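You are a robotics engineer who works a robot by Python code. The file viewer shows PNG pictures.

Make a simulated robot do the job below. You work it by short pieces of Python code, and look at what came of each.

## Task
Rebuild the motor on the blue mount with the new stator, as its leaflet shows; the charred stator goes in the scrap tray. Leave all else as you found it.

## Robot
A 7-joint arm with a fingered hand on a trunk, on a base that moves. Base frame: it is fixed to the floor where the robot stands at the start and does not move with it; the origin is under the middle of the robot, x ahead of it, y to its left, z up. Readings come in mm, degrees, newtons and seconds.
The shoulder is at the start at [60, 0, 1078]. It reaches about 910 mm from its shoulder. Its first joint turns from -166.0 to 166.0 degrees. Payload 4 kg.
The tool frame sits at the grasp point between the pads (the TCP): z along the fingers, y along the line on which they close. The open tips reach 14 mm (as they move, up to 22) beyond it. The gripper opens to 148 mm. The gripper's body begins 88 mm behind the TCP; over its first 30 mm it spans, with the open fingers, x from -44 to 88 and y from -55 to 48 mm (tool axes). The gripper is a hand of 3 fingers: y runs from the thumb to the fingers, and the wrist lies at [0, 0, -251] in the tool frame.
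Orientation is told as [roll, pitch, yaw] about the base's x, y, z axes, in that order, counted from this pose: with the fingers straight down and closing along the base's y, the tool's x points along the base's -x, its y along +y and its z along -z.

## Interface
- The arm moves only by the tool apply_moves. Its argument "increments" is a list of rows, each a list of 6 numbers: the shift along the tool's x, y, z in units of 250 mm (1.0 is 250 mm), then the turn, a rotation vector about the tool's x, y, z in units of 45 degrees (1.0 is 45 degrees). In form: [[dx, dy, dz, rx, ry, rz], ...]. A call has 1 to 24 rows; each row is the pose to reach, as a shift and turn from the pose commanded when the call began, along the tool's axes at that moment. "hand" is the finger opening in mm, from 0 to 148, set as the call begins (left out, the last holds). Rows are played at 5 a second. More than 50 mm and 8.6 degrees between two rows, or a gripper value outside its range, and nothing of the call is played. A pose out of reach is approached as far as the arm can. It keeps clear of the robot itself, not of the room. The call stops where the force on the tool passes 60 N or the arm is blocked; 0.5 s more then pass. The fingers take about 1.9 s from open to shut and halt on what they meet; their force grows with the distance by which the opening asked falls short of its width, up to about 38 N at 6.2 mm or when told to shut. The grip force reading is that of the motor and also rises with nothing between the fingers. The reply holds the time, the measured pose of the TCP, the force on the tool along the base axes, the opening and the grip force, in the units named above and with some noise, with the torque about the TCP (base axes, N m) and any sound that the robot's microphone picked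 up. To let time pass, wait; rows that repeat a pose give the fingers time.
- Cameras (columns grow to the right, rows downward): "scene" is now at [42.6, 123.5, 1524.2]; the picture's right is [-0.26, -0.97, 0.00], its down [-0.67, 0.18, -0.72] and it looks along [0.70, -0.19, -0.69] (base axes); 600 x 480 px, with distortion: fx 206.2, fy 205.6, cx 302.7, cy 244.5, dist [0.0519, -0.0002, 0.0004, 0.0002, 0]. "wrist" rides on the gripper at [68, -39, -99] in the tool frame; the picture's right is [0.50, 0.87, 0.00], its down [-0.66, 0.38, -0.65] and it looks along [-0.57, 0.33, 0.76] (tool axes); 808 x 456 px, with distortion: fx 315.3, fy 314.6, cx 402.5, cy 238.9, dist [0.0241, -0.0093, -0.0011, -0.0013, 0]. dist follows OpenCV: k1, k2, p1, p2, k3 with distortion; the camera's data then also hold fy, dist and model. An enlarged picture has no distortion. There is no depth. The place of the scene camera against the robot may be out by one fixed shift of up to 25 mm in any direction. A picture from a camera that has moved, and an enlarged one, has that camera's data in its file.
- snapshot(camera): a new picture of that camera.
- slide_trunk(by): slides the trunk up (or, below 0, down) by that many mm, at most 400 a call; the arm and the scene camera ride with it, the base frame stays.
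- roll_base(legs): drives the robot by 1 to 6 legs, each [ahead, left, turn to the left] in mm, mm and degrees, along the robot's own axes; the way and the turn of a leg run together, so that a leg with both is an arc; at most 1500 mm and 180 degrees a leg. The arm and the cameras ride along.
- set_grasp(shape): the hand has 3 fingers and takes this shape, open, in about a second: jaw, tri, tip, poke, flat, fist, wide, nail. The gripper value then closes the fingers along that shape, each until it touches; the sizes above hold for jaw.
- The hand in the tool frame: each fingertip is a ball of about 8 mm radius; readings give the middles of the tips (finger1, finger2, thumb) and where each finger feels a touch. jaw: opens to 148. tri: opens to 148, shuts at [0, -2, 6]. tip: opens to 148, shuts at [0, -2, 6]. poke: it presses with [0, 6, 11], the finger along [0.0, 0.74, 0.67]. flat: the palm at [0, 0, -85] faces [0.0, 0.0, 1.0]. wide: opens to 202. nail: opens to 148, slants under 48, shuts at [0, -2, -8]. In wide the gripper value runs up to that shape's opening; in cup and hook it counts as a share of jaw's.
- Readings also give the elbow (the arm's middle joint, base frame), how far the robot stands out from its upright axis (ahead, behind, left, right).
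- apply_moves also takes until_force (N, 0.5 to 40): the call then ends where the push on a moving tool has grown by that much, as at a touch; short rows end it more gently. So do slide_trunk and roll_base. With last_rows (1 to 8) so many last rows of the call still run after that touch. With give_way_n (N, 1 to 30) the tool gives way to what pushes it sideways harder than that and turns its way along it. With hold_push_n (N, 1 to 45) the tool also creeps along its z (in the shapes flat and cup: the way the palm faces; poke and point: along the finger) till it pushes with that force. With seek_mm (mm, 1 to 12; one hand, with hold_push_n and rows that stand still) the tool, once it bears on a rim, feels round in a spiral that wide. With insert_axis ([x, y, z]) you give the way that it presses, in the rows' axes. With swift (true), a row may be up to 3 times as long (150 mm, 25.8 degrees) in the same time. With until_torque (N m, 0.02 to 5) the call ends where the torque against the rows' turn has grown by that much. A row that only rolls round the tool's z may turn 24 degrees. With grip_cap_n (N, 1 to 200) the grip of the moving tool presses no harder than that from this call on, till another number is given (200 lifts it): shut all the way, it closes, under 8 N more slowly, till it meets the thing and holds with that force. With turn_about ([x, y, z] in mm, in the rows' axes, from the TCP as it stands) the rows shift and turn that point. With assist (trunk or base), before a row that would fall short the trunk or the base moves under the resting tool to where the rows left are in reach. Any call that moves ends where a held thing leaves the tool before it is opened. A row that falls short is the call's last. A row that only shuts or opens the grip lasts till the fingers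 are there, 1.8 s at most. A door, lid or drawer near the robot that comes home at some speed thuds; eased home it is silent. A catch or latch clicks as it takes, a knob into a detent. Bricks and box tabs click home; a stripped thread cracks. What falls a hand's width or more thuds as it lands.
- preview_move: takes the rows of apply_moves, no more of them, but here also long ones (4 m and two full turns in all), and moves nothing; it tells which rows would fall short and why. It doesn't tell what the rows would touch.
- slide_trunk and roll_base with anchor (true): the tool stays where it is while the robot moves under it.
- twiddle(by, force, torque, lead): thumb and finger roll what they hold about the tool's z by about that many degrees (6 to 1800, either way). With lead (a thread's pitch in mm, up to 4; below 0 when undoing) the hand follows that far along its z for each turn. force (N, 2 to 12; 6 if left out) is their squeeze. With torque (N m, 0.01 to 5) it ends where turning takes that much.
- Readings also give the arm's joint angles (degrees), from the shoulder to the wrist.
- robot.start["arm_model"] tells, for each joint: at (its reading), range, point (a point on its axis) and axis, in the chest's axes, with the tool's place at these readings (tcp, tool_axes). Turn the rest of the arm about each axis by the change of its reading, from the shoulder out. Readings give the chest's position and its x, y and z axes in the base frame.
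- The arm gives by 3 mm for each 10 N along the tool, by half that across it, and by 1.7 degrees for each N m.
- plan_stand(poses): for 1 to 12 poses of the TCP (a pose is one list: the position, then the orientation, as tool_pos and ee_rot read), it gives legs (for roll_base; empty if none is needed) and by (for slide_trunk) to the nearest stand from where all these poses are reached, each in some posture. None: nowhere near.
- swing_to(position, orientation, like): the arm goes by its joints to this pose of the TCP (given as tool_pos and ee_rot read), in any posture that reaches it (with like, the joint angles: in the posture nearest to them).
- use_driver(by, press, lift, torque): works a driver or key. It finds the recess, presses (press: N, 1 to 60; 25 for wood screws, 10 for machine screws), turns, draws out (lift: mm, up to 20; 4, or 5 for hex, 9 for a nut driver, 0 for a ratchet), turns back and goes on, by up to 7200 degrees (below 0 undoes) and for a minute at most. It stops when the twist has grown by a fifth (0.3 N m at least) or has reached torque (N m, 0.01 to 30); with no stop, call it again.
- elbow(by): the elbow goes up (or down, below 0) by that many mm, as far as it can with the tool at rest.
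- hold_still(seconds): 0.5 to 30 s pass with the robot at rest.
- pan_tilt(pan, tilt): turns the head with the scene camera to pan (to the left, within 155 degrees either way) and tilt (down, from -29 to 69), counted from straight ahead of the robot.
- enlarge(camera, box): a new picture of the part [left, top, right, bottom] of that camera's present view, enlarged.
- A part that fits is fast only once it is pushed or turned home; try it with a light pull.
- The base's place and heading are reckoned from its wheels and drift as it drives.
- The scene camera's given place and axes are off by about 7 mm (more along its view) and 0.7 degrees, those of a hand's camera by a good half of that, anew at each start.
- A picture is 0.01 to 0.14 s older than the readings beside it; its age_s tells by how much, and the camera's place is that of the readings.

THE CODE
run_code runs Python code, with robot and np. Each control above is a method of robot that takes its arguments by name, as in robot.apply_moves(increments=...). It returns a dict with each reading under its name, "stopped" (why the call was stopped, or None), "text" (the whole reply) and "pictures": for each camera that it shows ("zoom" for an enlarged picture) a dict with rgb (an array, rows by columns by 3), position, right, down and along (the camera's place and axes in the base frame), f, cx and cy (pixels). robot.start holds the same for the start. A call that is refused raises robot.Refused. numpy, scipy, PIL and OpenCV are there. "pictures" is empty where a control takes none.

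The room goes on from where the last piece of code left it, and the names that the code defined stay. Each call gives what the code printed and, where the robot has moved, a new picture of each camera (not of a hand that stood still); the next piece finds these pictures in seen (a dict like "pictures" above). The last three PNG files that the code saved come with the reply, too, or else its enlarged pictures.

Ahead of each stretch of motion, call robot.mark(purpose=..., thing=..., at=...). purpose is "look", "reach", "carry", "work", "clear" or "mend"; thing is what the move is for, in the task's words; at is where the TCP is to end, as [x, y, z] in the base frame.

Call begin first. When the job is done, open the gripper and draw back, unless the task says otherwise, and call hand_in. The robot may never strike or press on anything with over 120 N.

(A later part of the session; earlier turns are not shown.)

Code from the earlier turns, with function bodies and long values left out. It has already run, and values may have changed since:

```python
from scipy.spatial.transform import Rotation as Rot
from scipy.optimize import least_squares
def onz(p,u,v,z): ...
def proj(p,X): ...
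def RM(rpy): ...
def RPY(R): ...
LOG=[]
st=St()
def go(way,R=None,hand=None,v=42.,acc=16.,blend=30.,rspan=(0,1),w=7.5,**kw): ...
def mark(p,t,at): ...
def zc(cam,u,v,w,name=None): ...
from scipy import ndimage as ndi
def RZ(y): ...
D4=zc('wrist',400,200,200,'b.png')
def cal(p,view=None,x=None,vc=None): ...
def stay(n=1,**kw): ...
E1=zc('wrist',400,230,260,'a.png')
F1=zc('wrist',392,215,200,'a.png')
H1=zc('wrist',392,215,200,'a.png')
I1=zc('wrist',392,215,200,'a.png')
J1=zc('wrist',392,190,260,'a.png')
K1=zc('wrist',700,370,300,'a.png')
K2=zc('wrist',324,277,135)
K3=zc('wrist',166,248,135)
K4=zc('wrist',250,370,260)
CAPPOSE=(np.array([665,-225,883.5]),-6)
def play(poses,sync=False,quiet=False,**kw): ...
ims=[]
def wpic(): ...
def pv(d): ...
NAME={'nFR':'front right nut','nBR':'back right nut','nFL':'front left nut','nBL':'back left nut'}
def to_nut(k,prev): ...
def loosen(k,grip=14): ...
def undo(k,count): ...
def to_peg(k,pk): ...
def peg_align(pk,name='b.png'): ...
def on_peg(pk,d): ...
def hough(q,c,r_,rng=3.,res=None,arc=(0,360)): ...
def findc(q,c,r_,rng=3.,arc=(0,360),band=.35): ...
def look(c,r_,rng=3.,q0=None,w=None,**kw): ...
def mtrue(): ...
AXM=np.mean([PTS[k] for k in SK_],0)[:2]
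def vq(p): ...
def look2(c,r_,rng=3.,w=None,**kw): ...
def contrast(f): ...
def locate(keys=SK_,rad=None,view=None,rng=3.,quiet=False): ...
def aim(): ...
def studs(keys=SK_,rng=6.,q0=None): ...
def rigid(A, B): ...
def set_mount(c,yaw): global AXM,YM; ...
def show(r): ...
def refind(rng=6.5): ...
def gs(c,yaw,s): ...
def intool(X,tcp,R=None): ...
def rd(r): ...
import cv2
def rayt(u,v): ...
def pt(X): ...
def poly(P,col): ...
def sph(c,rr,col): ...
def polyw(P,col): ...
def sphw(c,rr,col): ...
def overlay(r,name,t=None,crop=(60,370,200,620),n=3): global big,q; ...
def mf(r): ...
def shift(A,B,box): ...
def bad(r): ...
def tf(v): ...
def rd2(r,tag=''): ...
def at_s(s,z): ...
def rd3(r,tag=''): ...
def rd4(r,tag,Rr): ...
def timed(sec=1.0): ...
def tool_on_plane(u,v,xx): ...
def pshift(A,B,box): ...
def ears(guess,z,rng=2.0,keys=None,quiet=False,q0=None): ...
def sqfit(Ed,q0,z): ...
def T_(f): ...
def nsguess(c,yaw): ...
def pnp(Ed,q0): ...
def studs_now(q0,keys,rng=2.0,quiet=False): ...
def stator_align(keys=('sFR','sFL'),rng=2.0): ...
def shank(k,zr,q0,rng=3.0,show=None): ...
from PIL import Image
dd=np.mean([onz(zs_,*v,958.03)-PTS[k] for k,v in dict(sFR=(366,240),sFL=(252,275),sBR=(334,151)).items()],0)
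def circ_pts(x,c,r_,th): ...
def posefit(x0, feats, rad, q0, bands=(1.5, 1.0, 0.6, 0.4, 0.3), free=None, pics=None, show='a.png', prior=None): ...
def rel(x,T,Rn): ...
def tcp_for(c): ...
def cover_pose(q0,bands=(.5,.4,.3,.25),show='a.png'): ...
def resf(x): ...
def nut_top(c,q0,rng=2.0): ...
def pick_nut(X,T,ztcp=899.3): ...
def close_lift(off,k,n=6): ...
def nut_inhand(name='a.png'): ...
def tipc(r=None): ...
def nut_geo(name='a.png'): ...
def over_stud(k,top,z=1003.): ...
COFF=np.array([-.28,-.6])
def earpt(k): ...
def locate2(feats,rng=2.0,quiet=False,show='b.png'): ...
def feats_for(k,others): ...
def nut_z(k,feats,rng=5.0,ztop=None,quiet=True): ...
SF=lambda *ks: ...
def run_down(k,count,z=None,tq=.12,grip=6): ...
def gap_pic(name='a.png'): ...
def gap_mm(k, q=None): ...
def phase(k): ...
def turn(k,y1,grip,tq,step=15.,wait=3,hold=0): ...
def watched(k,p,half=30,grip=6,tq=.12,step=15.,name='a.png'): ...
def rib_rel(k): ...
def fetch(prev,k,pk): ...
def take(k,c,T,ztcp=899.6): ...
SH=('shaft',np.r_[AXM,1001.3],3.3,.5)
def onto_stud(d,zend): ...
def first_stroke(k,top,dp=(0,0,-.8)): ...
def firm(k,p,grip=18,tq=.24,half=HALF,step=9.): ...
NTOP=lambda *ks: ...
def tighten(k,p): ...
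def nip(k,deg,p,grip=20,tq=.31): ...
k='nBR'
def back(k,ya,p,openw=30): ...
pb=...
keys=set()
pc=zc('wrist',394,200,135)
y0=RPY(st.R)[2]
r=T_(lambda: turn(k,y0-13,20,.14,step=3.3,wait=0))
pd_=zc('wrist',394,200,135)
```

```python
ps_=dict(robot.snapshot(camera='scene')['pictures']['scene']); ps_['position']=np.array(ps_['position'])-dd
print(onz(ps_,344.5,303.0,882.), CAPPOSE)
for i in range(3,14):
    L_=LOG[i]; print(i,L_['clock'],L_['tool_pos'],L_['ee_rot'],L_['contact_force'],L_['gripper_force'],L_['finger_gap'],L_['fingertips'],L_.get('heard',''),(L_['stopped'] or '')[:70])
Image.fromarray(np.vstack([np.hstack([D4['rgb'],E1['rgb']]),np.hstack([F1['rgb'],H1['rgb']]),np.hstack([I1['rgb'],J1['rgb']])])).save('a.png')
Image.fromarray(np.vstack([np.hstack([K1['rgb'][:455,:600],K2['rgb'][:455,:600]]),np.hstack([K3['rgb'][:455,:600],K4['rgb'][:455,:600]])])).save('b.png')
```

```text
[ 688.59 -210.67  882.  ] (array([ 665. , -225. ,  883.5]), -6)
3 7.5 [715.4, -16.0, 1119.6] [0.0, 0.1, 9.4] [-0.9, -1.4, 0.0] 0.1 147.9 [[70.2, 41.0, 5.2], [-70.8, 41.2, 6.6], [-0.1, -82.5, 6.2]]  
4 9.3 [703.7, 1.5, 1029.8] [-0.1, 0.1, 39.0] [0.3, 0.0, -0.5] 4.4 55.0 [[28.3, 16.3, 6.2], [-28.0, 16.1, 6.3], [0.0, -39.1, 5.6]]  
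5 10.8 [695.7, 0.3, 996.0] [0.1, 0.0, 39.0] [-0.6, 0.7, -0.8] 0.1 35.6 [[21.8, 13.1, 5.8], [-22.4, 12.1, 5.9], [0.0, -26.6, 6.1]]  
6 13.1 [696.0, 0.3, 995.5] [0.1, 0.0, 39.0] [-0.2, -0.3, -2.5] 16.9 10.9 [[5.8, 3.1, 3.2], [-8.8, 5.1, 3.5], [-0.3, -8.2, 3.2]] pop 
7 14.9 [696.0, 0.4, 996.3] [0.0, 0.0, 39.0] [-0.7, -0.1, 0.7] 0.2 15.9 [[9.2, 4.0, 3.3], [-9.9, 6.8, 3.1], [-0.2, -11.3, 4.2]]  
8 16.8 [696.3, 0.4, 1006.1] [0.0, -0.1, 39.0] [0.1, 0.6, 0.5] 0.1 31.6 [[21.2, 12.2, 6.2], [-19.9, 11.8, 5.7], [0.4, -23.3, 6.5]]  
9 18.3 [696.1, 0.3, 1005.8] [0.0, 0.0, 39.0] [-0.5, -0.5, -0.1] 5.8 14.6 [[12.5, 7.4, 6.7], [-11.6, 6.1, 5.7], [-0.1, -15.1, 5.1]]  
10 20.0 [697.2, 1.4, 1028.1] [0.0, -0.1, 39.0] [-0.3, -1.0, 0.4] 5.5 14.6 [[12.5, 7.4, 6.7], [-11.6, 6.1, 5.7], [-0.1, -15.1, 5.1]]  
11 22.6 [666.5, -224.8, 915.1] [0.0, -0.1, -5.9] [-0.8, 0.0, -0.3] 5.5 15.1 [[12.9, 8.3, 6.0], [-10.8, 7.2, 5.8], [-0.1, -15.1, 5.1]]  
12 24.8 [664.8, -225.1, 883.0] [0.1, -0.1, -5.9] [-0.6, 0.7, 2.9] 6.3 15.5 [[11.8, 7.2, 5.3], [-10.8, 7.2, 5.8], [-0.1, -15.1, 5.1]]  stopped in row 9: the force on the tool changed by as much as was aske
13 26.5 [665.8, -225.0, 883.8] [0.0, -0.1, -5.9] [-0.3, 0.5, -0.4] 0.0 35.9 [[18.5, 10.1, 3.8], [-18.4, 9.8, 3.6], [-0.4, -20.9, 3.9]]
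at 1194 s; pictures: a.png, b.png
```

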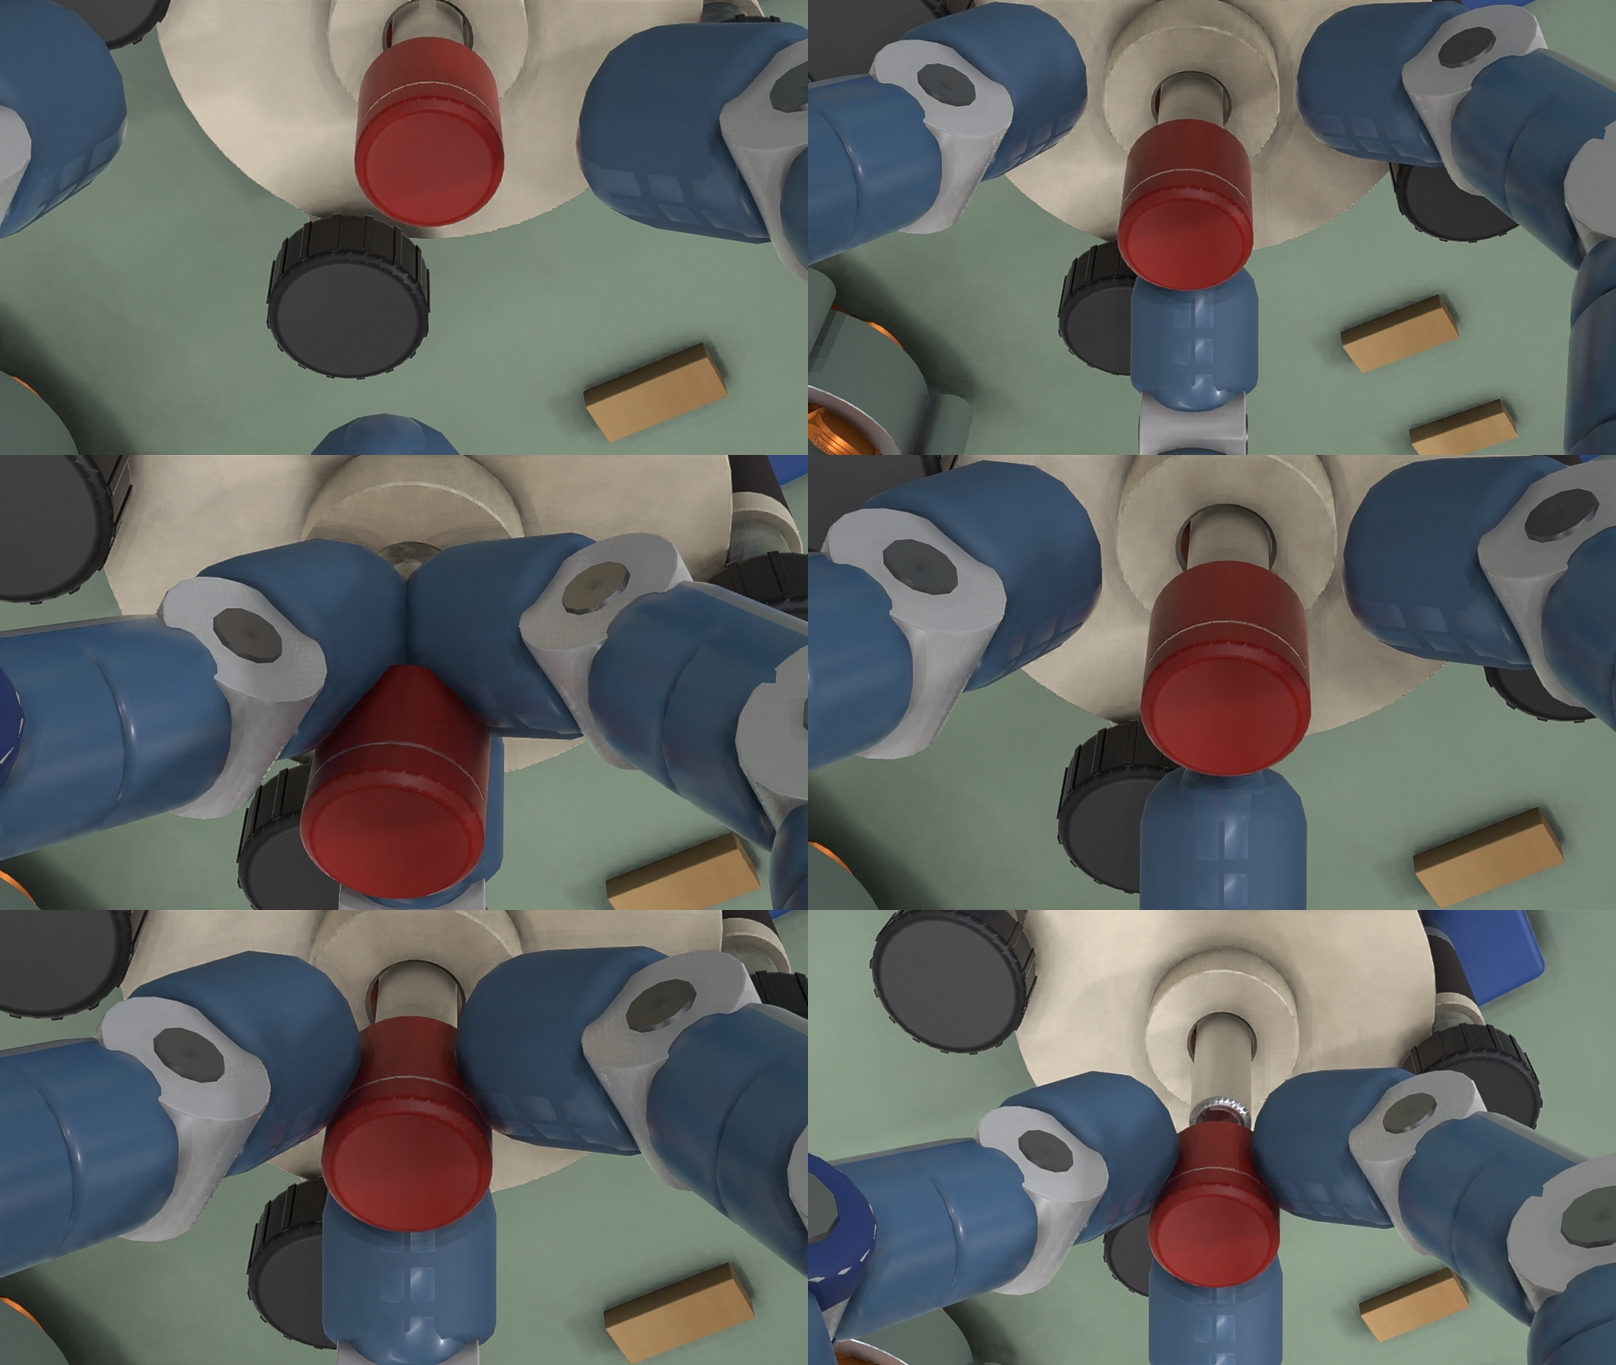

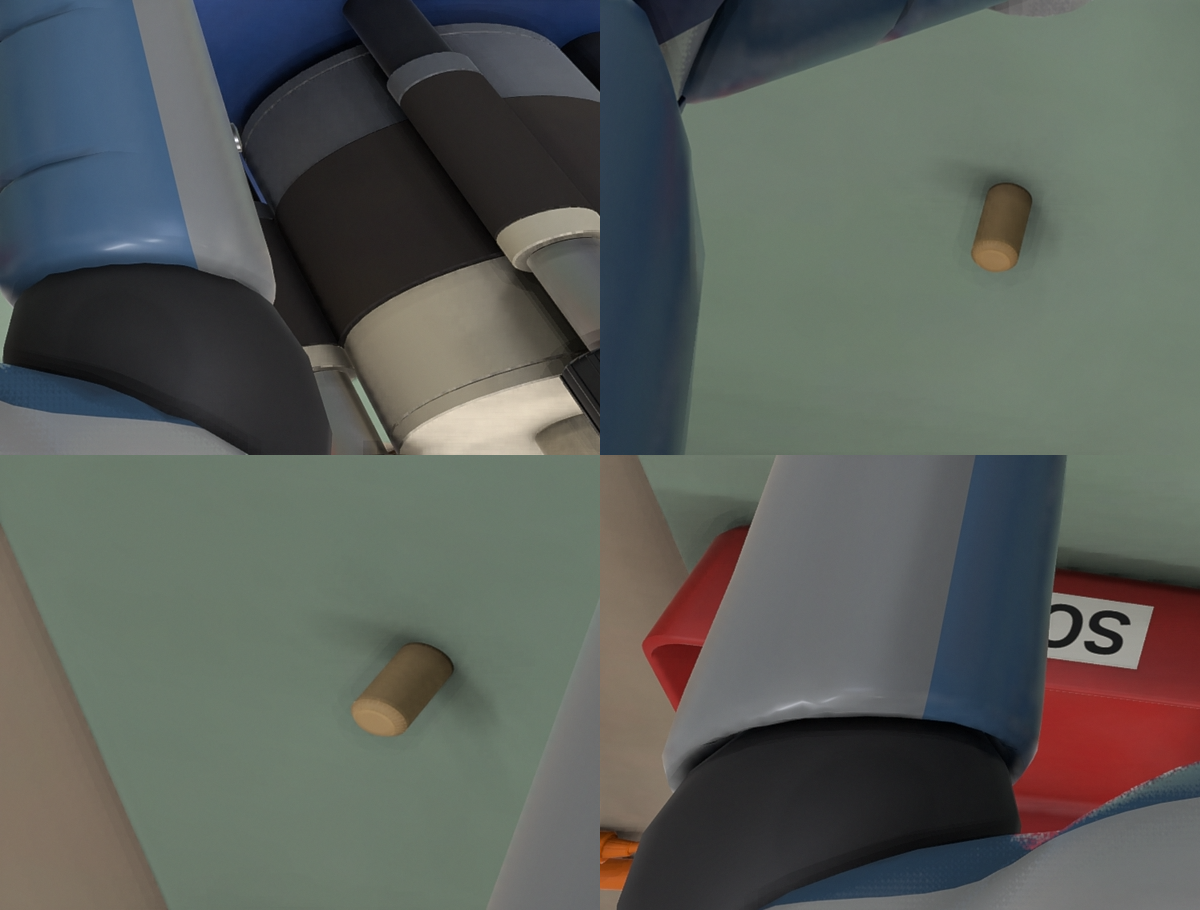

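```python
p=st.p.copy(); mark('clear',NAME['nBR'],p+[0,0,35]); r=play([(p,st.R),(p,st.R),(p+[0,0,2],st.R)],hand=36,quiet=True)
n=np.array([688.6,-210.7]); mark('reach','red cap',[n[0],n[1],884])
r=T_(lambda: go([[p[0],p[1],1014],[735,-100,1010],[n[0]+.5,n[1]-1,965],[n[0]+.5,n[1]-1,914]],RZ(-50),hand=38,blend=30,rspan=(.15,.9),quiet=True))
zc('wrist',394,175,135,'a.png');
```

```text
2s 1197.5 [ 689.9 -211.6  913.3] [  0.2   0.1 -50.1] F [0.4, -0.3, 1.3] M [0.01, 0.01, -0.02] gap 39.3 gf 0.2 [[23.2, 12.3, 5.0], [-23.6, 14.3, 5.4], [-0.5, -27.1, 5.6]] [] None
at 1198 s; pictures: scene, wrist, a.png
```

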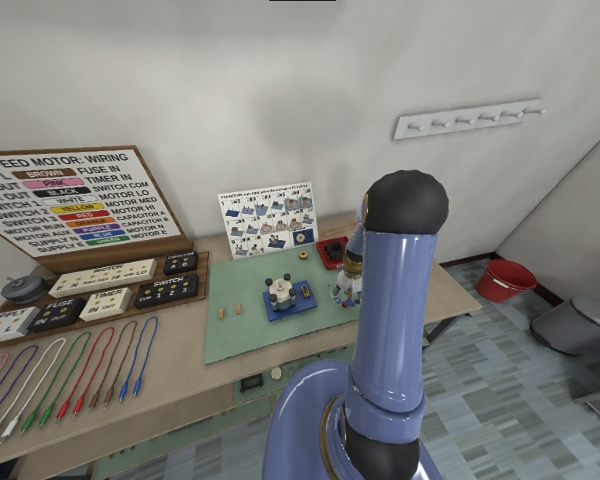

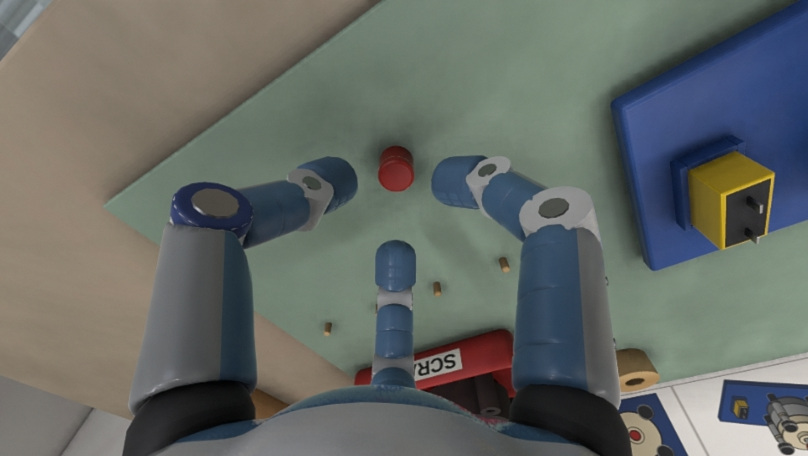

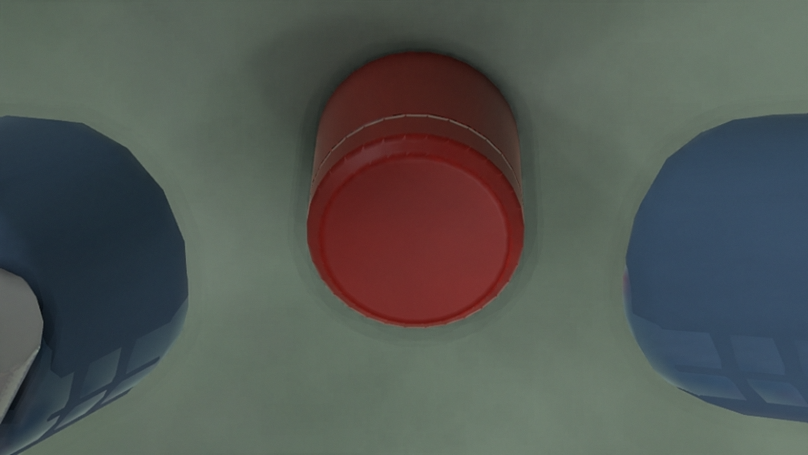

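```python
def red_outline(p,near=None):
    I=p['rgb'].astype(float); s_=ndi.gaussian_filter((I[...,0]-I[...,1])/(I.sum(2)+30),.8)
    m=(s_>.10).astype(np.uint8); n_,lab,stt_,cen=cv2.connectedComponentsWithStats(m); i=1+stt_[1:,4].argmax()
    m=ndi.binary_fill_holes(lab==i).astype(np.uint8); return max(cv2.findContours(m,cv2.RETR_EXTERNAL,cv2.CHAIN_APPROX_NONE)[0],key=len)[:,0].astype(float)
def cap_hull(q,c,ax,r_,Hc,fil=1.3):
    # c: middle of the top; ax: unit vector from top to bottom
    ax=np.array(ax,float); e1=np.cross(ax,[1,0,0]); e1/=np.linalg.norm(e1); e2=np.cross(ax,e1); th=np.linspace(0,2*np.pi,90,endpoint=False); ring=np.outer(np.cos(th),e1)+np.outer(np.sin(th),e2)
    P=np.vstack([c+ring*(r_-fil+fil*np.sin(a))+ax*fil*(1-np.cos(a)) for a in np.linspace(0,np.pi/2,4)]+[c+ring*r_+ax*(Hc-.4),c+ring*(r_-.4)+ax*Hc])
    return cv2.convexHull(proj(q,P).astype(np.float32))
def hull_res(h,pts): return np.array([cv2.pointPolygonTest(h,(float(u),float(v)),True) for u,v in pts])-.5
q0=cal(wpic()); T=q0['position']-RM(st.last['ee_rot'])@mtrue(); qz=cal(zc('wrist',394,175,135)); C=red_outline(qz)[::4]
s=least_squares(lambda x:hull_res(cap_hull(qz,np.r_[x[:2],866+x[3]],[0,0,-1],x[2],x[3]),C),[688.6,-210.7,8.85,17],diff_step=None,x_scale=1,loss='cauchy',jac=lambda x:np.stack([(hull_res(cap_hull(qz,np.r_[(x+e)[:2],866+(x+e)[3]],[0,0,-1],(x+e)[2],(x+e)[3]),C)-hull_res(cap_hull(qz,np.r_[(x-e)[:2],866+(x-e)[3]],[0,0,-1],(x-e)[2],(x-e)[3]),C))/.04 for e in np.eye(4)*.02],1))
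print('T',T,'cap',s.x,'rms px',np.std(s.fun)); CAPX=s.x.copy()
im=qz['rgb'].copy(); cv2.polylines(im,[cap_hull(qz,np.r_[s.x[:2],866+s.x[3]],[0,0,-1],s.x[2],s.x[3]).astype(int)],True,(0,255,0),1); Image.fromarray(im).save('a.png')
def lsq(f,x0,h=.02,**kw):
    return least_squares(f,x0,jac=lambda x:np.stack([(f(x+e)-f(x-e))/(2*h) for e in np.eye(len(x))*h],1),loss='cauchy',**kw)
for nm,p_ in (('D4 clicked',D4),('E1 clicked',E1),('H1 popped',H1)):
    q=cal(p_); C_=red_outline(p_)[::4]
    s=lsq(lambda x:hull_res(cap_hull(q,x,[0,0,-1],CAPX[2],CAPX[3]),C_),np.r_[onz(q,*C_.mean(0),999)[:2],1007.])
    f=findc(q,np.r_[s.x[:2],972.1],13.77,3.); f2=findc(q,f['c'],6.4,1.); ims.clear()
    print(nm,np.round(s.x,2),np.std(s.fun).round(2),'boss',np.round(f['c'],2),round(f['r'],2),f['inl'],'top over boss %.2f'%((s.x[2]-972.1)))
```

```text
T [ 689.91 -210.7   913.65] cap [ 687.06 -208.7     8.95   17.01] rms px 7.93400054299536
D4 clicked [ 697.57    2.26 1005.99] 3.82 boss [697.44   2.2  972.1 ] 13.8 49 top over boss 33.89
E1 clicked [ 696.66    2.84 1005.7 ] 1.59 boss [696.39   2.32 972.1 ] 13.86 86 top over boss 33.60
H1 popped [ 695.53    0.58 1007.11] 2.09 boss [696.28   0.91 972.1 ] 13.77 75 top over boss 35.01
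at 1198 s; pictures: a.png
```

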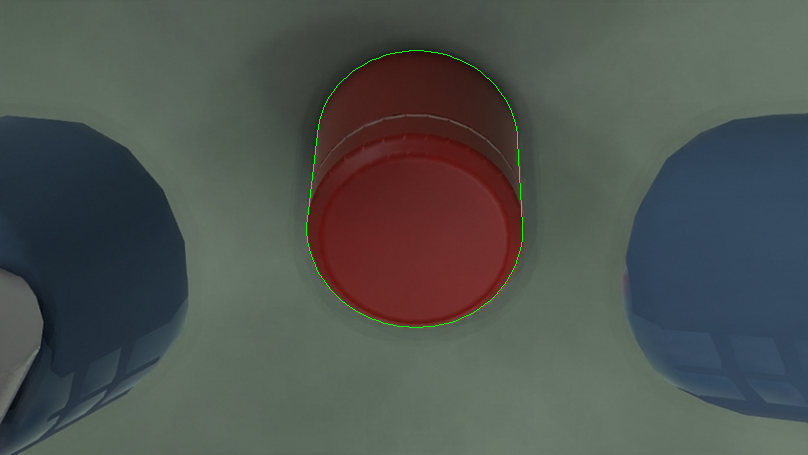

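```python
def cap_in_tool(x0=None,name='a.png',tilt=False):
    q0=cal(wpic()); Rn=RM(st.last['ee_rot']); T=q0['position']-Rn@mtrue(); q=cal(zc('wrist',394,200,135)); q['position']=q0['position']
    C=red_outline(q)[::3]; x0=np.array([0,1,0.]) if x0 is None else x0
    ax=lambda x:Rn@(np.r_[x[3:5]/20,1]/np.linalg.norm(np.r_[x[3:5]/20,1])) if tilt else Rn@[0,0,1.]
    def f(x):
        d=hull_res(cap_hull(q,T+Rn@x[:3],ax(x),CAPX[2],CAPX[3]),C); return d
    s=lsq(f,np.r_[x0,0,0] if tilt else np.array(x0,float),f_scale=2.); s=lsq(f,s.x,f_scale=.7)
    im=q['rgb'].copy(); cv2.polylines(im,[cap_hull(q,T+Rn@s.x[:3],ax(s.x),CAPX[2],CAPX[3]).astype(int)],True,(0,255,0),1)
    if name: Image.fromarray(im).save(name)
    print('cap top in tool',np.round(s.x,2),'inl %.2f'%np.mean(abs(s.fun)<1.5)); return s.x
tgt_=np.r_[CAPX[:2]-(st.R@[0,1.,0])[:2],883.4]; cmd=st.p+(tgt_-T)
r=T_(lambda: go([np.r_[cmd[:2],st.p[2]-12],cmd],v=12,acc=8,blend=8,quiet=True))
off=cap_in_tool()
```

```text
2s 1198.8 [ 686.7 -209.4  882.9] [  0.2   0.  -50.1] F [-0.4, -0.4, 1.2] M [0.01, -0.03, 0.03] gap 39.4 gf 0.1 [[23.2, 12.3, 5.0], [-23.6, 14.3, 5.4], [0.3, -27.0, 5.1]] ['touch: [-, -, [0.2, -28.6, 15.7]]'] None
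cap top in tool [0.58 0.65 0.78] inl 0.58
at 1199 s; pictures: scene, wrist, a.png
```

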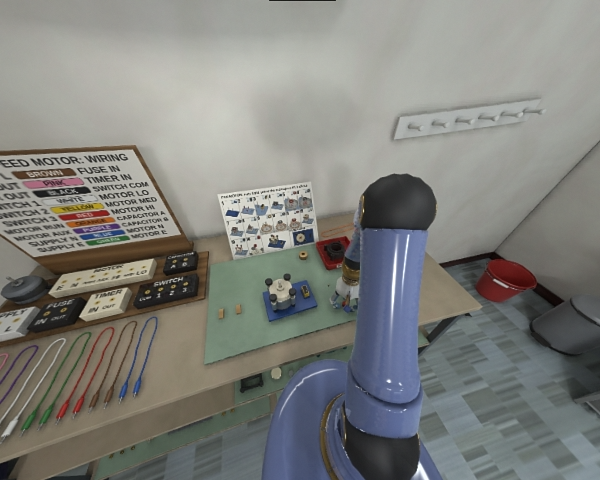

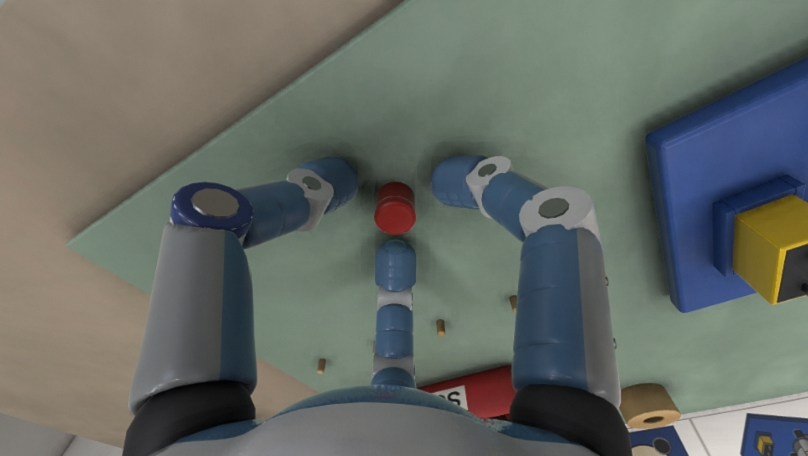

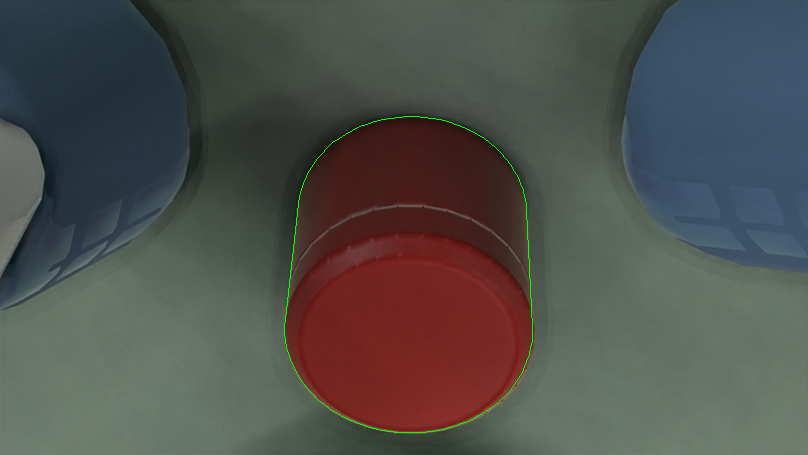

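```python
p=st.p+[0,0,1.3]
r=T_(lambda: play([(p,st.R)]*5,hand=0,grip_cap_n=6,quiet=True))
if r['gripper_force']<3.5: r=T_(lambda: stay(2,hand=0,grip_cap_n=6,quiet=True))
mark('carry','red cap',np.r_[AXM,1007])
r=T_(lambda: play([(p+[0,0,z],st.R) for z in (2,7,15,26)],quiet=True))
print(tipc()); off=cap_in_tool(); off2=cap_in_tool(name='b.png',tilt=True)
```

```text
5s 1200.3 [ 687.6 -209.7  884.2] [  0.2   0.  -50.1] F [0.0, 0.4, 1.3] M [-0.01, 0.03, -0.02] gap 12.6 gf 5.3 [[15.1, 8.5, 6.0], [-12.9, 9.1, 5.9], [0.1, -14.6, 6.9]] ['mean force: [-0.17, 0.07, 0.26]', 'touch: [[7.8, 5.2, 5.0], [-7.7, 5.2, 4.7], [1.2, -8.0, 6.0]]'] None
2s 1201.6 [ 685.8 -211.5  912. ] [  0.2   0.  -50.1] F [-1.0, -0.2, -0.1] M [0.01, 0.02, 0.02] gap 15.4 gf 5.7 [[12.8, 6.6, 5.2], [-12.6, 7.3, 5.4], [-0.1, -13.9, 4.8]] ['touch: [[7.5, 5.3, 5.2], [-6.5, 5.2, 4.3], [1.1, -8.6, 5.4]]'] None
[-0.08  0.4 ]
cap top in tool [-0.98  2.19  1.25] inl 0.40
cap top in tool [-0.    1.39  0.2  -0.4   1.37] inl 0.49
at 1202 s; pictures: scene, wrist, a.png, b.png
```

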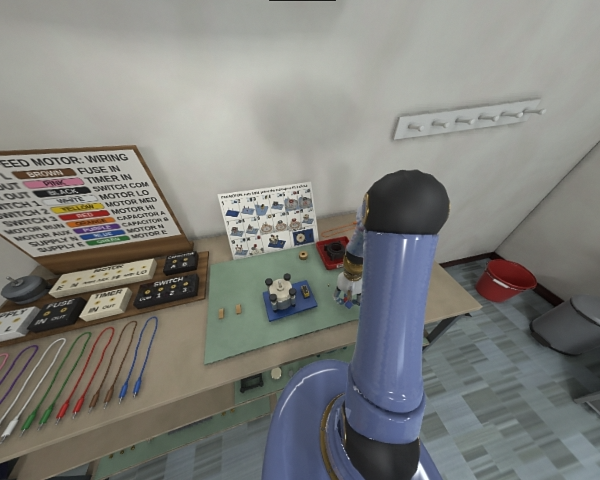

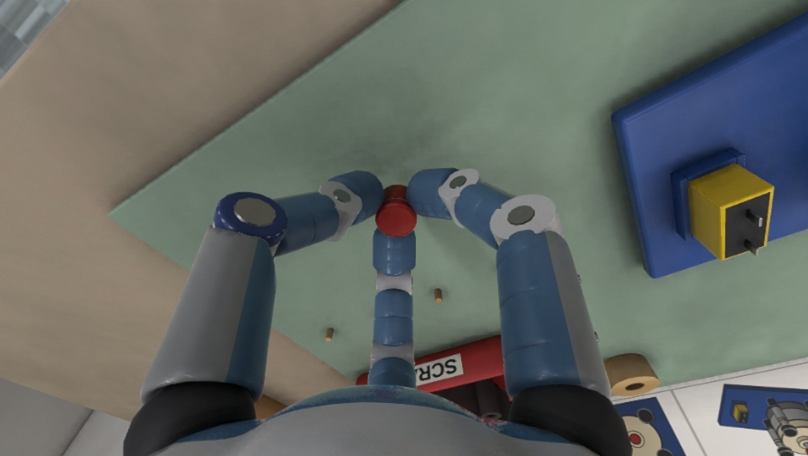

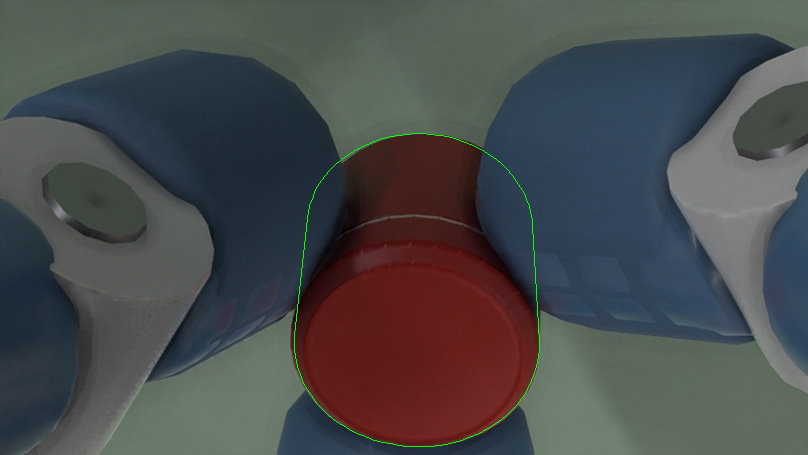

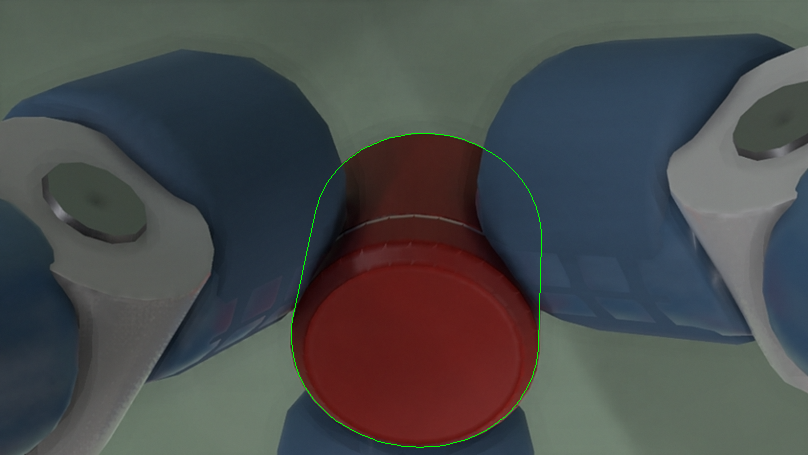

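```python
CB=np.array([0.1,1.3,17.2]); Rk=RZ(-32)
t=np.r_[AXM-(Rk@CB)[:2]+[1.2,0],1036.]; p=st.p.copy()
r=T_(lambda: go([[p[0],p[1],1005],[(p[0]+t[0])/2,-100,1046],[t[0],t[1],1048],t],Rk,blend=35,rspan=(.1,.9),quiet=True))
off2=cap_in_tool(name='a.png',tilt=True); print(tipc())
T,Rn,sh_,q0=locate2([SH]+NTOP('nFR','nFL','nBL','nBR'),rng=4.0)
```

```text
3s 1204.3 [ 719.9   23.3 1036.2] [  0.1   0.1 -32. ] F [0.3, 0.6, -0.6] M [-0.02, -0.02, 0.03] gap 16.5 gf 5.4 [[12.8, 6.6, 5.2], [-12.6, 7.3, 5.4], [-0.1, -13.9, 4.8]] ['touch: [[8.6, 5.3, 4.2], [-6.9, 5.0, 4.5], [0.7, -8.6, 5.1]]'] None
cap top in tool [-0.37  1.53 -0.31  0.42  0.68] inl 0.58
[-0.08  0.4 ]
  shaft [0.43 1.49] r 3.31 72 ct 30 True
  nFRtop [0.23 1.22] r 11.14 120 ct 47 True
  nFLtop [0.32 1.42] r 11.13 120 ct 41 True
  nBLtop [-2.55 -3.31] r 11.10 88 ct 3 False
  nBRtop [1.4  0.87] r 11.10 93 ct 12 False
 shift [-0.18 -1.2  -0.25 -0.02  0.   -0.06] cost 2.0 T [ 718.75   22.42 1035.13] cmd [ 721.2    22.49 1036.  ] read [719.9, 23.3, 1036.2]
at 1204 s; pictures: scene, wrist, a.png, b.png
```

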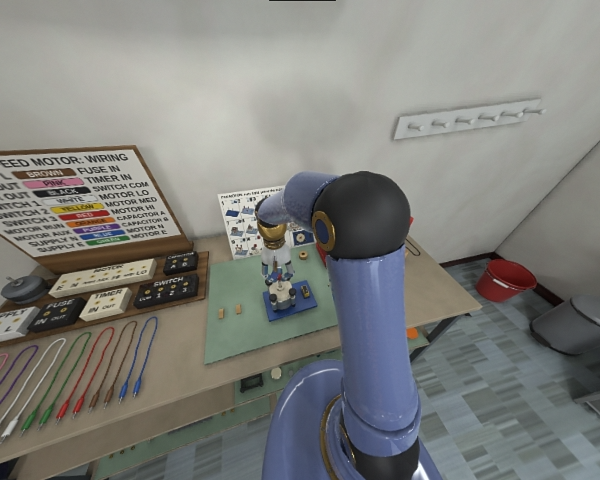

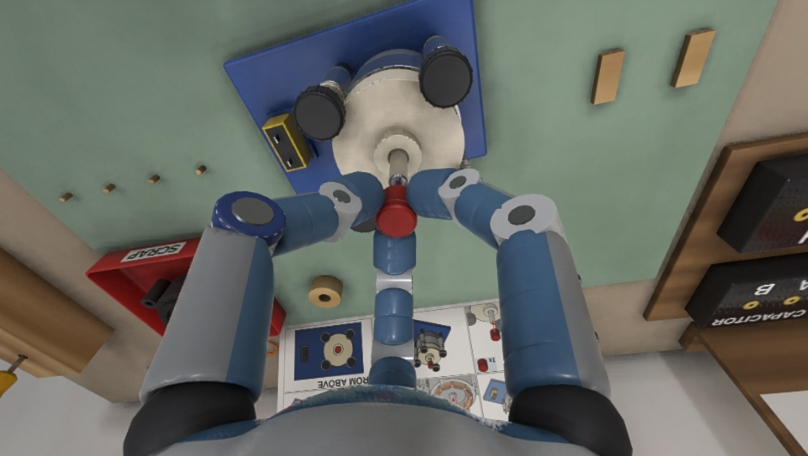

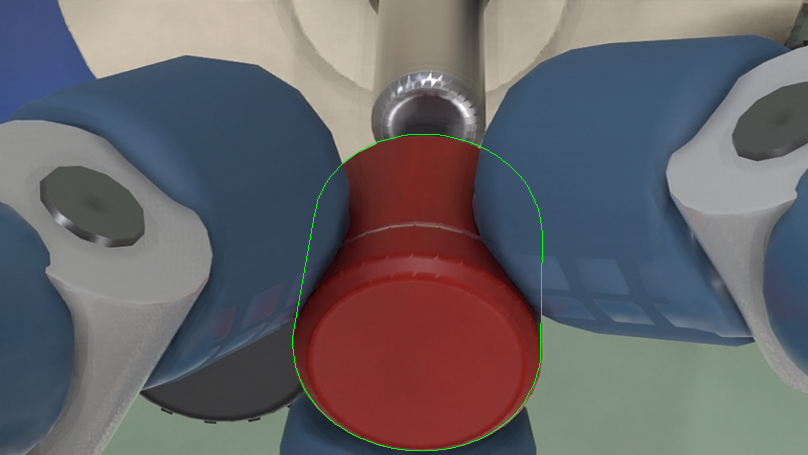

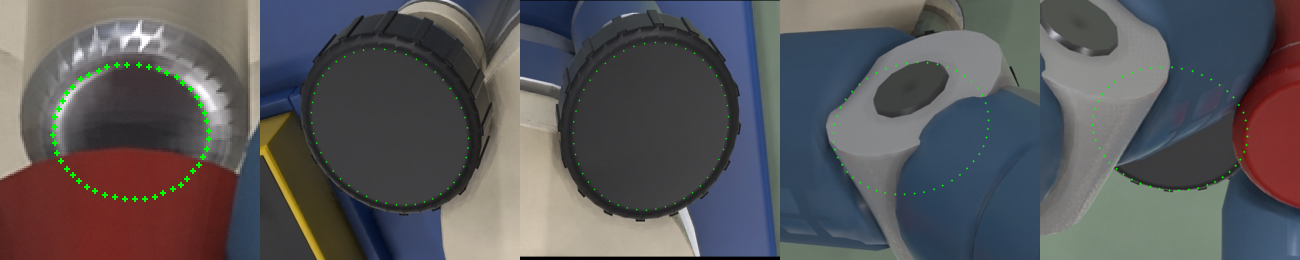

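```python
B=T+Rn@np.array([.15,1.65,16.2]); d=AXM+[.15,.15]-B[:2]; print(B,d)
t=st.p+np.r_[d,0]
zs=[1031,1026,1022,1019.5,1017,1014.5,1012,1010,1008,1006.5]
r=T_(lambda: play([(np.array([t[0],t[1],z]),st.R) for z in zs],quiet=True,until_force=3)); print(r.get('heard'))
off2=cap_in_tool(name='a.png',tilt=True); print(tipc())
T,Rn,sh_,q0=locate2(NTOP('nFR','nFL')+[('boss',np.r_[AXM+COFF,972.1],13.77,.6)],rng=4.0)
print('cap top',T+Rn@off2[:3])
```

```text
[ 719.49   23.93 1018.93] [ 1.26 -0.13]
6s 1206.6 [ 723.3   21.8 1005.3] [  0.1   0.1 -32. ] F [-0.8, -0.5, 1.0] M [0.01, 0.0, -0.01] gap 16.2 gf 6.8 [[12.8, 6.6, 5.2], [-12.1, 7.2, 5.2], [-0.1, -13.9, 4.8]] ['touch: [[7.6, 4.6, 3.9], [-6.4, 5.3, 4.4], [1.3, -7.9, 4.6]]'] None
None
cap top in tool [ 0.47  1.26 -0.25 -0.12  0.87] inl 0.60
[0.19 0.23]
  nFRtop [-0.11 -0.61] r 11.12 119 ct 43 True
  nFLtop [ 0.05 -0.7 ] r 11.18 113 ct 31 True
  boss [-3.42  0.76] r 13.70 75 ct 17 True
 shift [ 0.11  0.62  0.71  0.01 -0.02 -0.13] cost 32.2 T [ 721.6    21.9  1007.33] cmd [ 722.46   22.36 1006.5 ] read [723.3, 21.8, 1005.3]
cap top [ 721.88   23.21 1007.58]
at 1207 s; pictures: scene, wrist, a.png, b.png
```

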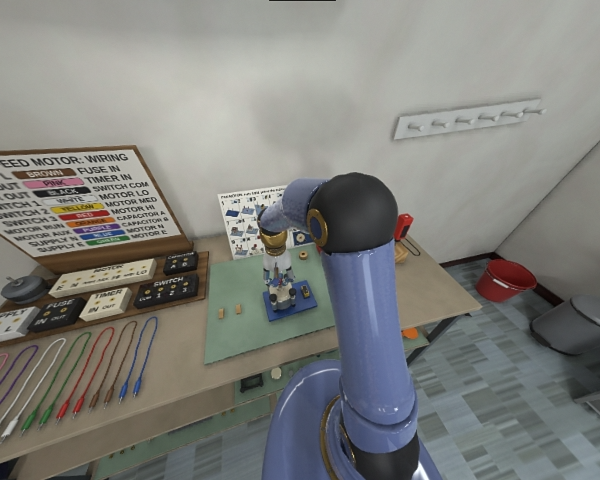

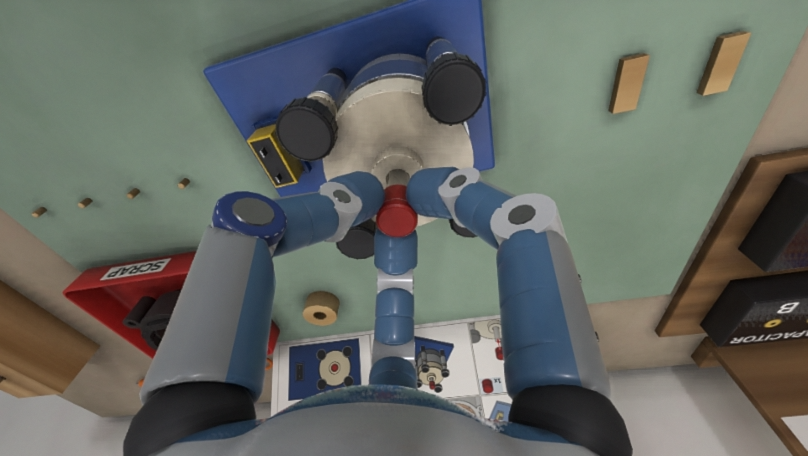

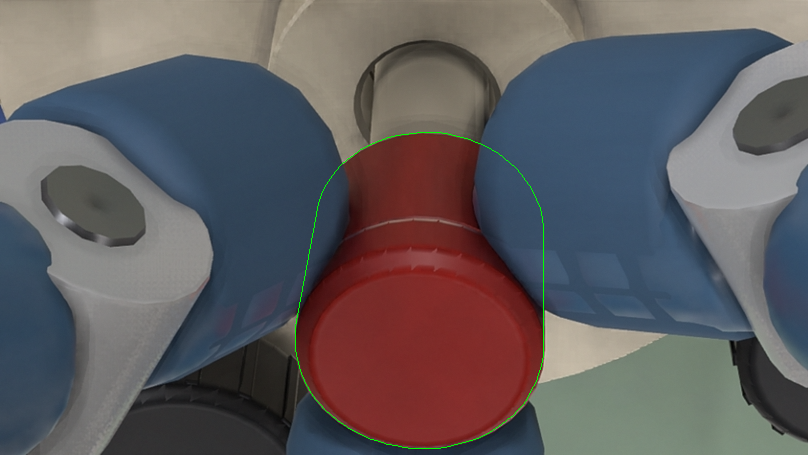

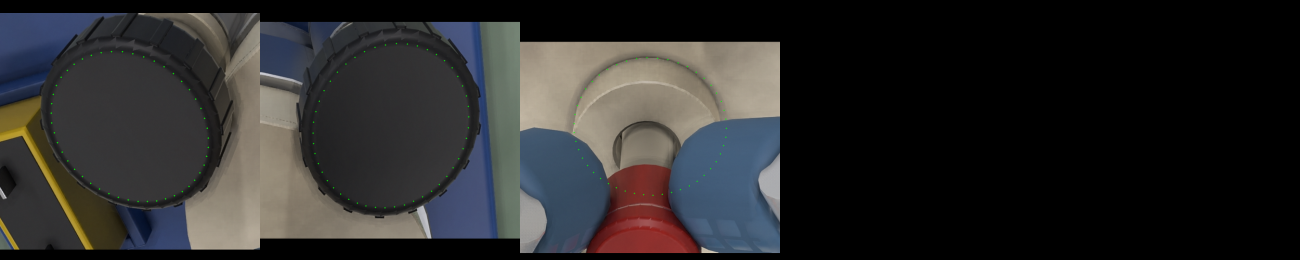

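```python
mark('work','red cap',np.r_[AXM,1003])
p=st.p+[-.6,.2,0]
r=T_(lambda: play([(p-[0,0,z],st.R) for z in (0,1,2,3,4,5,6)],hand=0,grip_cap_n=15,quiet=True,until_force=15)); print('heard',r.get('heard'))
off2=cap_in_tool(name='a.png',tilt=True)
```

```text
13s 1208.5 [ 721.9   22.4 1004.2] [  0.2   0.  -32. ] F [0.2, -0.9, 15.7] M [0.03, 0.02, 0.0] gap 14.8 gf 14.9 [[10.1, 7.5, 3.9], [-9.5, 2.3, 2.6], [0.0, -9.1, 3.4]] [] None
heard None
cap top in tool [ 2.79  1.87 -5.91 -2.1  -0.21] inl 0.37
at 1209 s; pictures: scene, wrist, a.png
```

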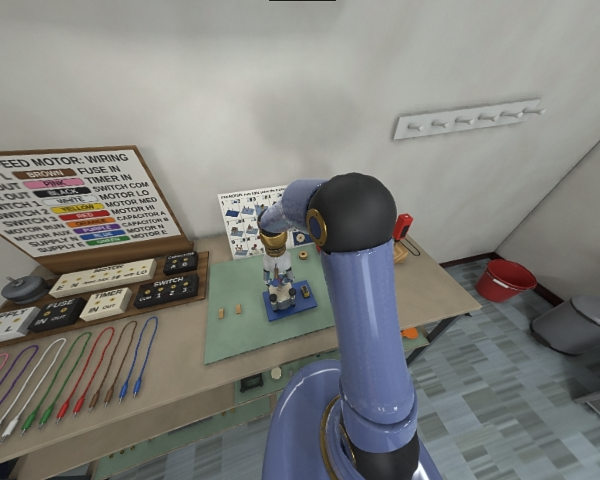

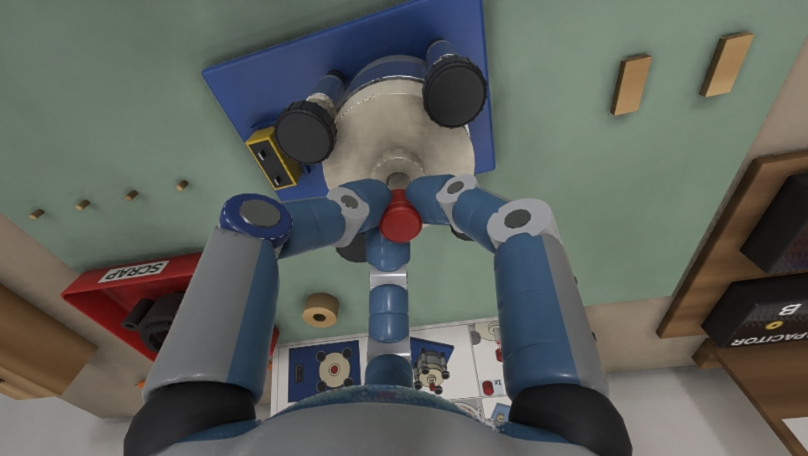

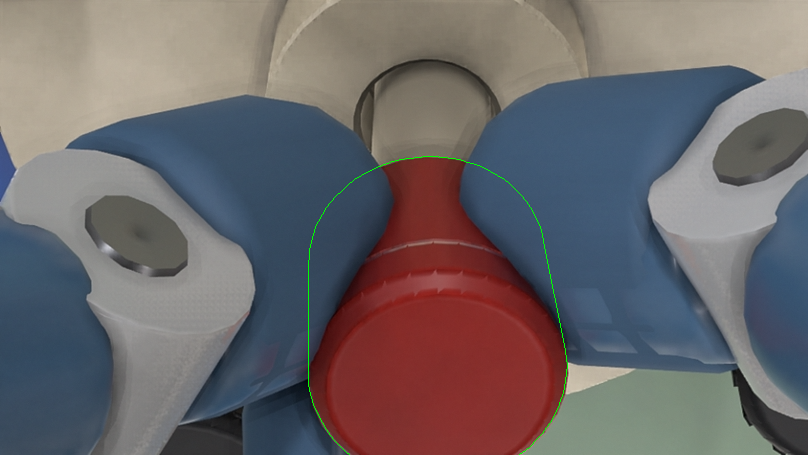

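```python
mark('mend','red cap',np.r_[AXM,1026])
p=st.p.copy()
r=T_(lambda: play([(p+[0,0,2],st.R),(p+[0,0,3.5],st.R),(p+[0,0,4],st.R)],hand=28,quiet=True)); print('heard',r.get('heard'))
r=T_(lambda: play([(np.array([p[0],p[1]+.3,z]),st.R) for z in (1010,1019,1027)],quiet=True)); print('heard',r.get('heard'))
def cap_world(name='a.png'):
    T,Rn,x,q0=locate2(NTOP('nFR','nFL'),rng=4.0,show=None)
    uv=proj(q0,np.r_[AXM,999.])[0]; q=cal(zc('wrist',uv[0],uv[1],135)); q['position']=q0['position']+x[:3]
    Rv=Rot.from_rotvec(np.radians(x[3:])); 
    for kk in ('right','down','along'): q[kk]=Rv.apply(q[kk])
    C=red_outline(q)[::3]
    s=lsq(lambda y:hull_res(cap_hull(q,y,[0,0,-1],CAPX[2],CAPX[3]),C),np.r_[AXM,1006.5],f_scale=2.); s=lsq(lambda y:hull_res(cap_hull(q,y,[0,0,-1],CAPX[2],CAPX[3]),C),s.x,f_scale=.7)
    o=q['position']; d=s.x-o; t=((AXM-o[:2])@d[:2])/(d[:2]@d[:2]); print('cap top',np.round(s.x,2),'on axis',np.round(o+d*t,2),'inl %.2f'%np.mean(abs(s.fun)<1.5))
    im=q['rgb'].copy(); cv2.polylines(im,[cap_hull(q,s.x,[0,0,-1],CAPX[2],CAPX[3]).astype(int)],True,(0,255,0),1); Image.fromarray(im).save(name)
    return o+d*t,T
ct,T=cap_world()
```

```text
11s 1209.8 [ 720.9   20.3 1004.5] [  0.1   0.1 -32. ] F [0.0, 0.0, -0.7] M [-0.04, 0.0, 0.0] gap 28.7 gf 0.1 [[19.3, 10.8, 5.5], [-19.6, 11.8, 6.2], [-0.3, -22.4, 5.5]] [] None
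heard None
1s 1210.8 [ 720.7   21.7 1028.2] [  0.1   0.  -32.1] F [-0.5, 0.3, -0.2] M [0.0, 0.01, -0.02] gap 28.7 gf 0.1 [[19.3, 10.8, 5.5], [-19.6, 11.8, 6.2], [-0.3, -22.4, 5.5]] [] None
heard None
  nFRtop [ 1.78 -0.12] r 11.15 117 ct 40 True
  nFLtop [ 1.94 -0.13] r 11.19 119 ct 31 True
 shift [-1.65  0.05 -0.19 -0.    0.03  0.06] cost 3.2 T [ 720.5    21.53 1026.18] cmd [ 721.86   22.86 1027.  ] read [720.7, 21.7, 1028.2]
cap top [ 721.23   23.89 1005.86] on axis [ 720.61   23.92 1006.82] inl 0.87
at 1211 s; pictures: scene, wrist, a.png
```

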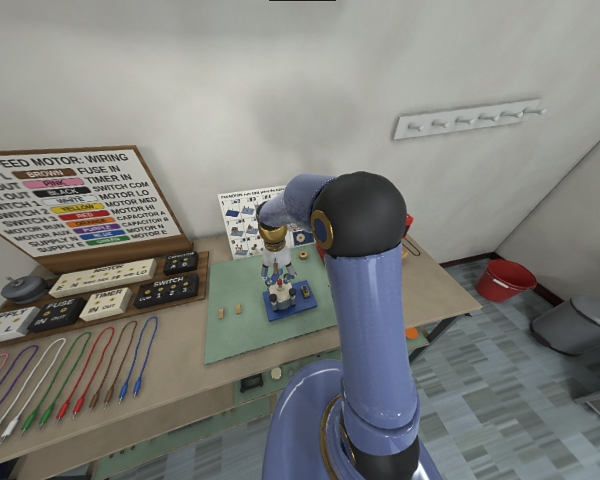

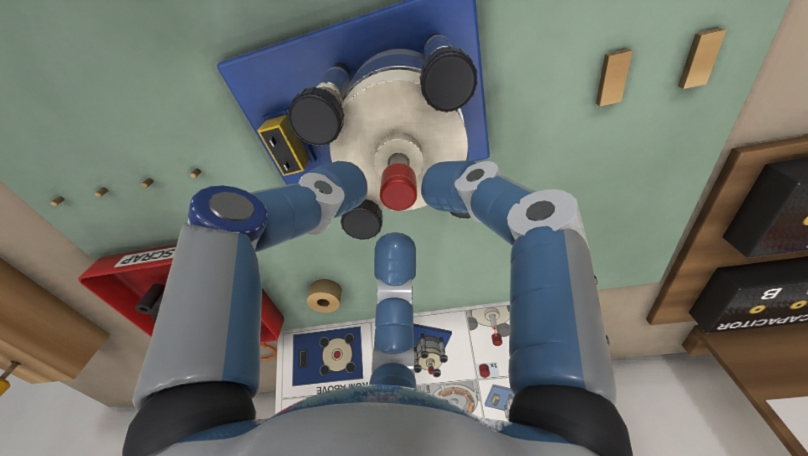

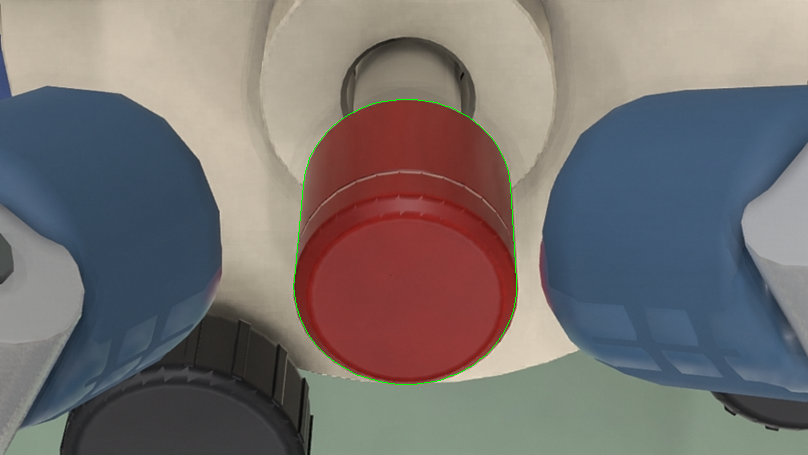

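```python
mark('work','red cap',np.r_[AXM,1016])
p=st.p+np.r_[np.array([720.8,23.85])-T[:2],0]
r=T_(lambda: play([(p,st.R)]*4,hand=0,grip_cap_n=12,quiet=True))
zs=np.arange(2,17.1,1.5)
r=T_(lambda: play([(p-[0,0,z],st.R) for z in zs],quiet=True,until_force=20)); print('heard',r.get('heard'),st.p)
zc('wrist',394,190,135,'a.png');
```

```text
1s 1212.1 [ 721.5   25.6 1026.2] [  0.1   0.1 -32. ] F [-0.1, -0.5, 0.2] M [-0.01, -0.01, -0.01] gap 0.0 gf 1.7 [[7.9, 4.1, 6.9], [-8.5, 4.5, 7.9], [-0.4, -6.1, 7.0]] ['mean force: [0.22, -0.03, 0.24]'] None
12s 1214.4 [ 722.9   25.6 1022.7] [  0.1   0.  -32. ] F [1.5, -0.8, 4.2] M [-0.03, -0.01, 0.01] gap 0.0 gf 12.0 [[6.9, 3.5, 5.3], [-6.5, 3.8, 5.9], [0.1, -5.4, 6.4]] ['heard: snap'] stopped in row 9: the force on the tool changed by as much as was asked; the commanded pose now lies on the row's line, as far along as the tool got
heard snap [ 722.15   25.19 1022.71]
at 1214 s; pictures: scene, wrist, a.png
```

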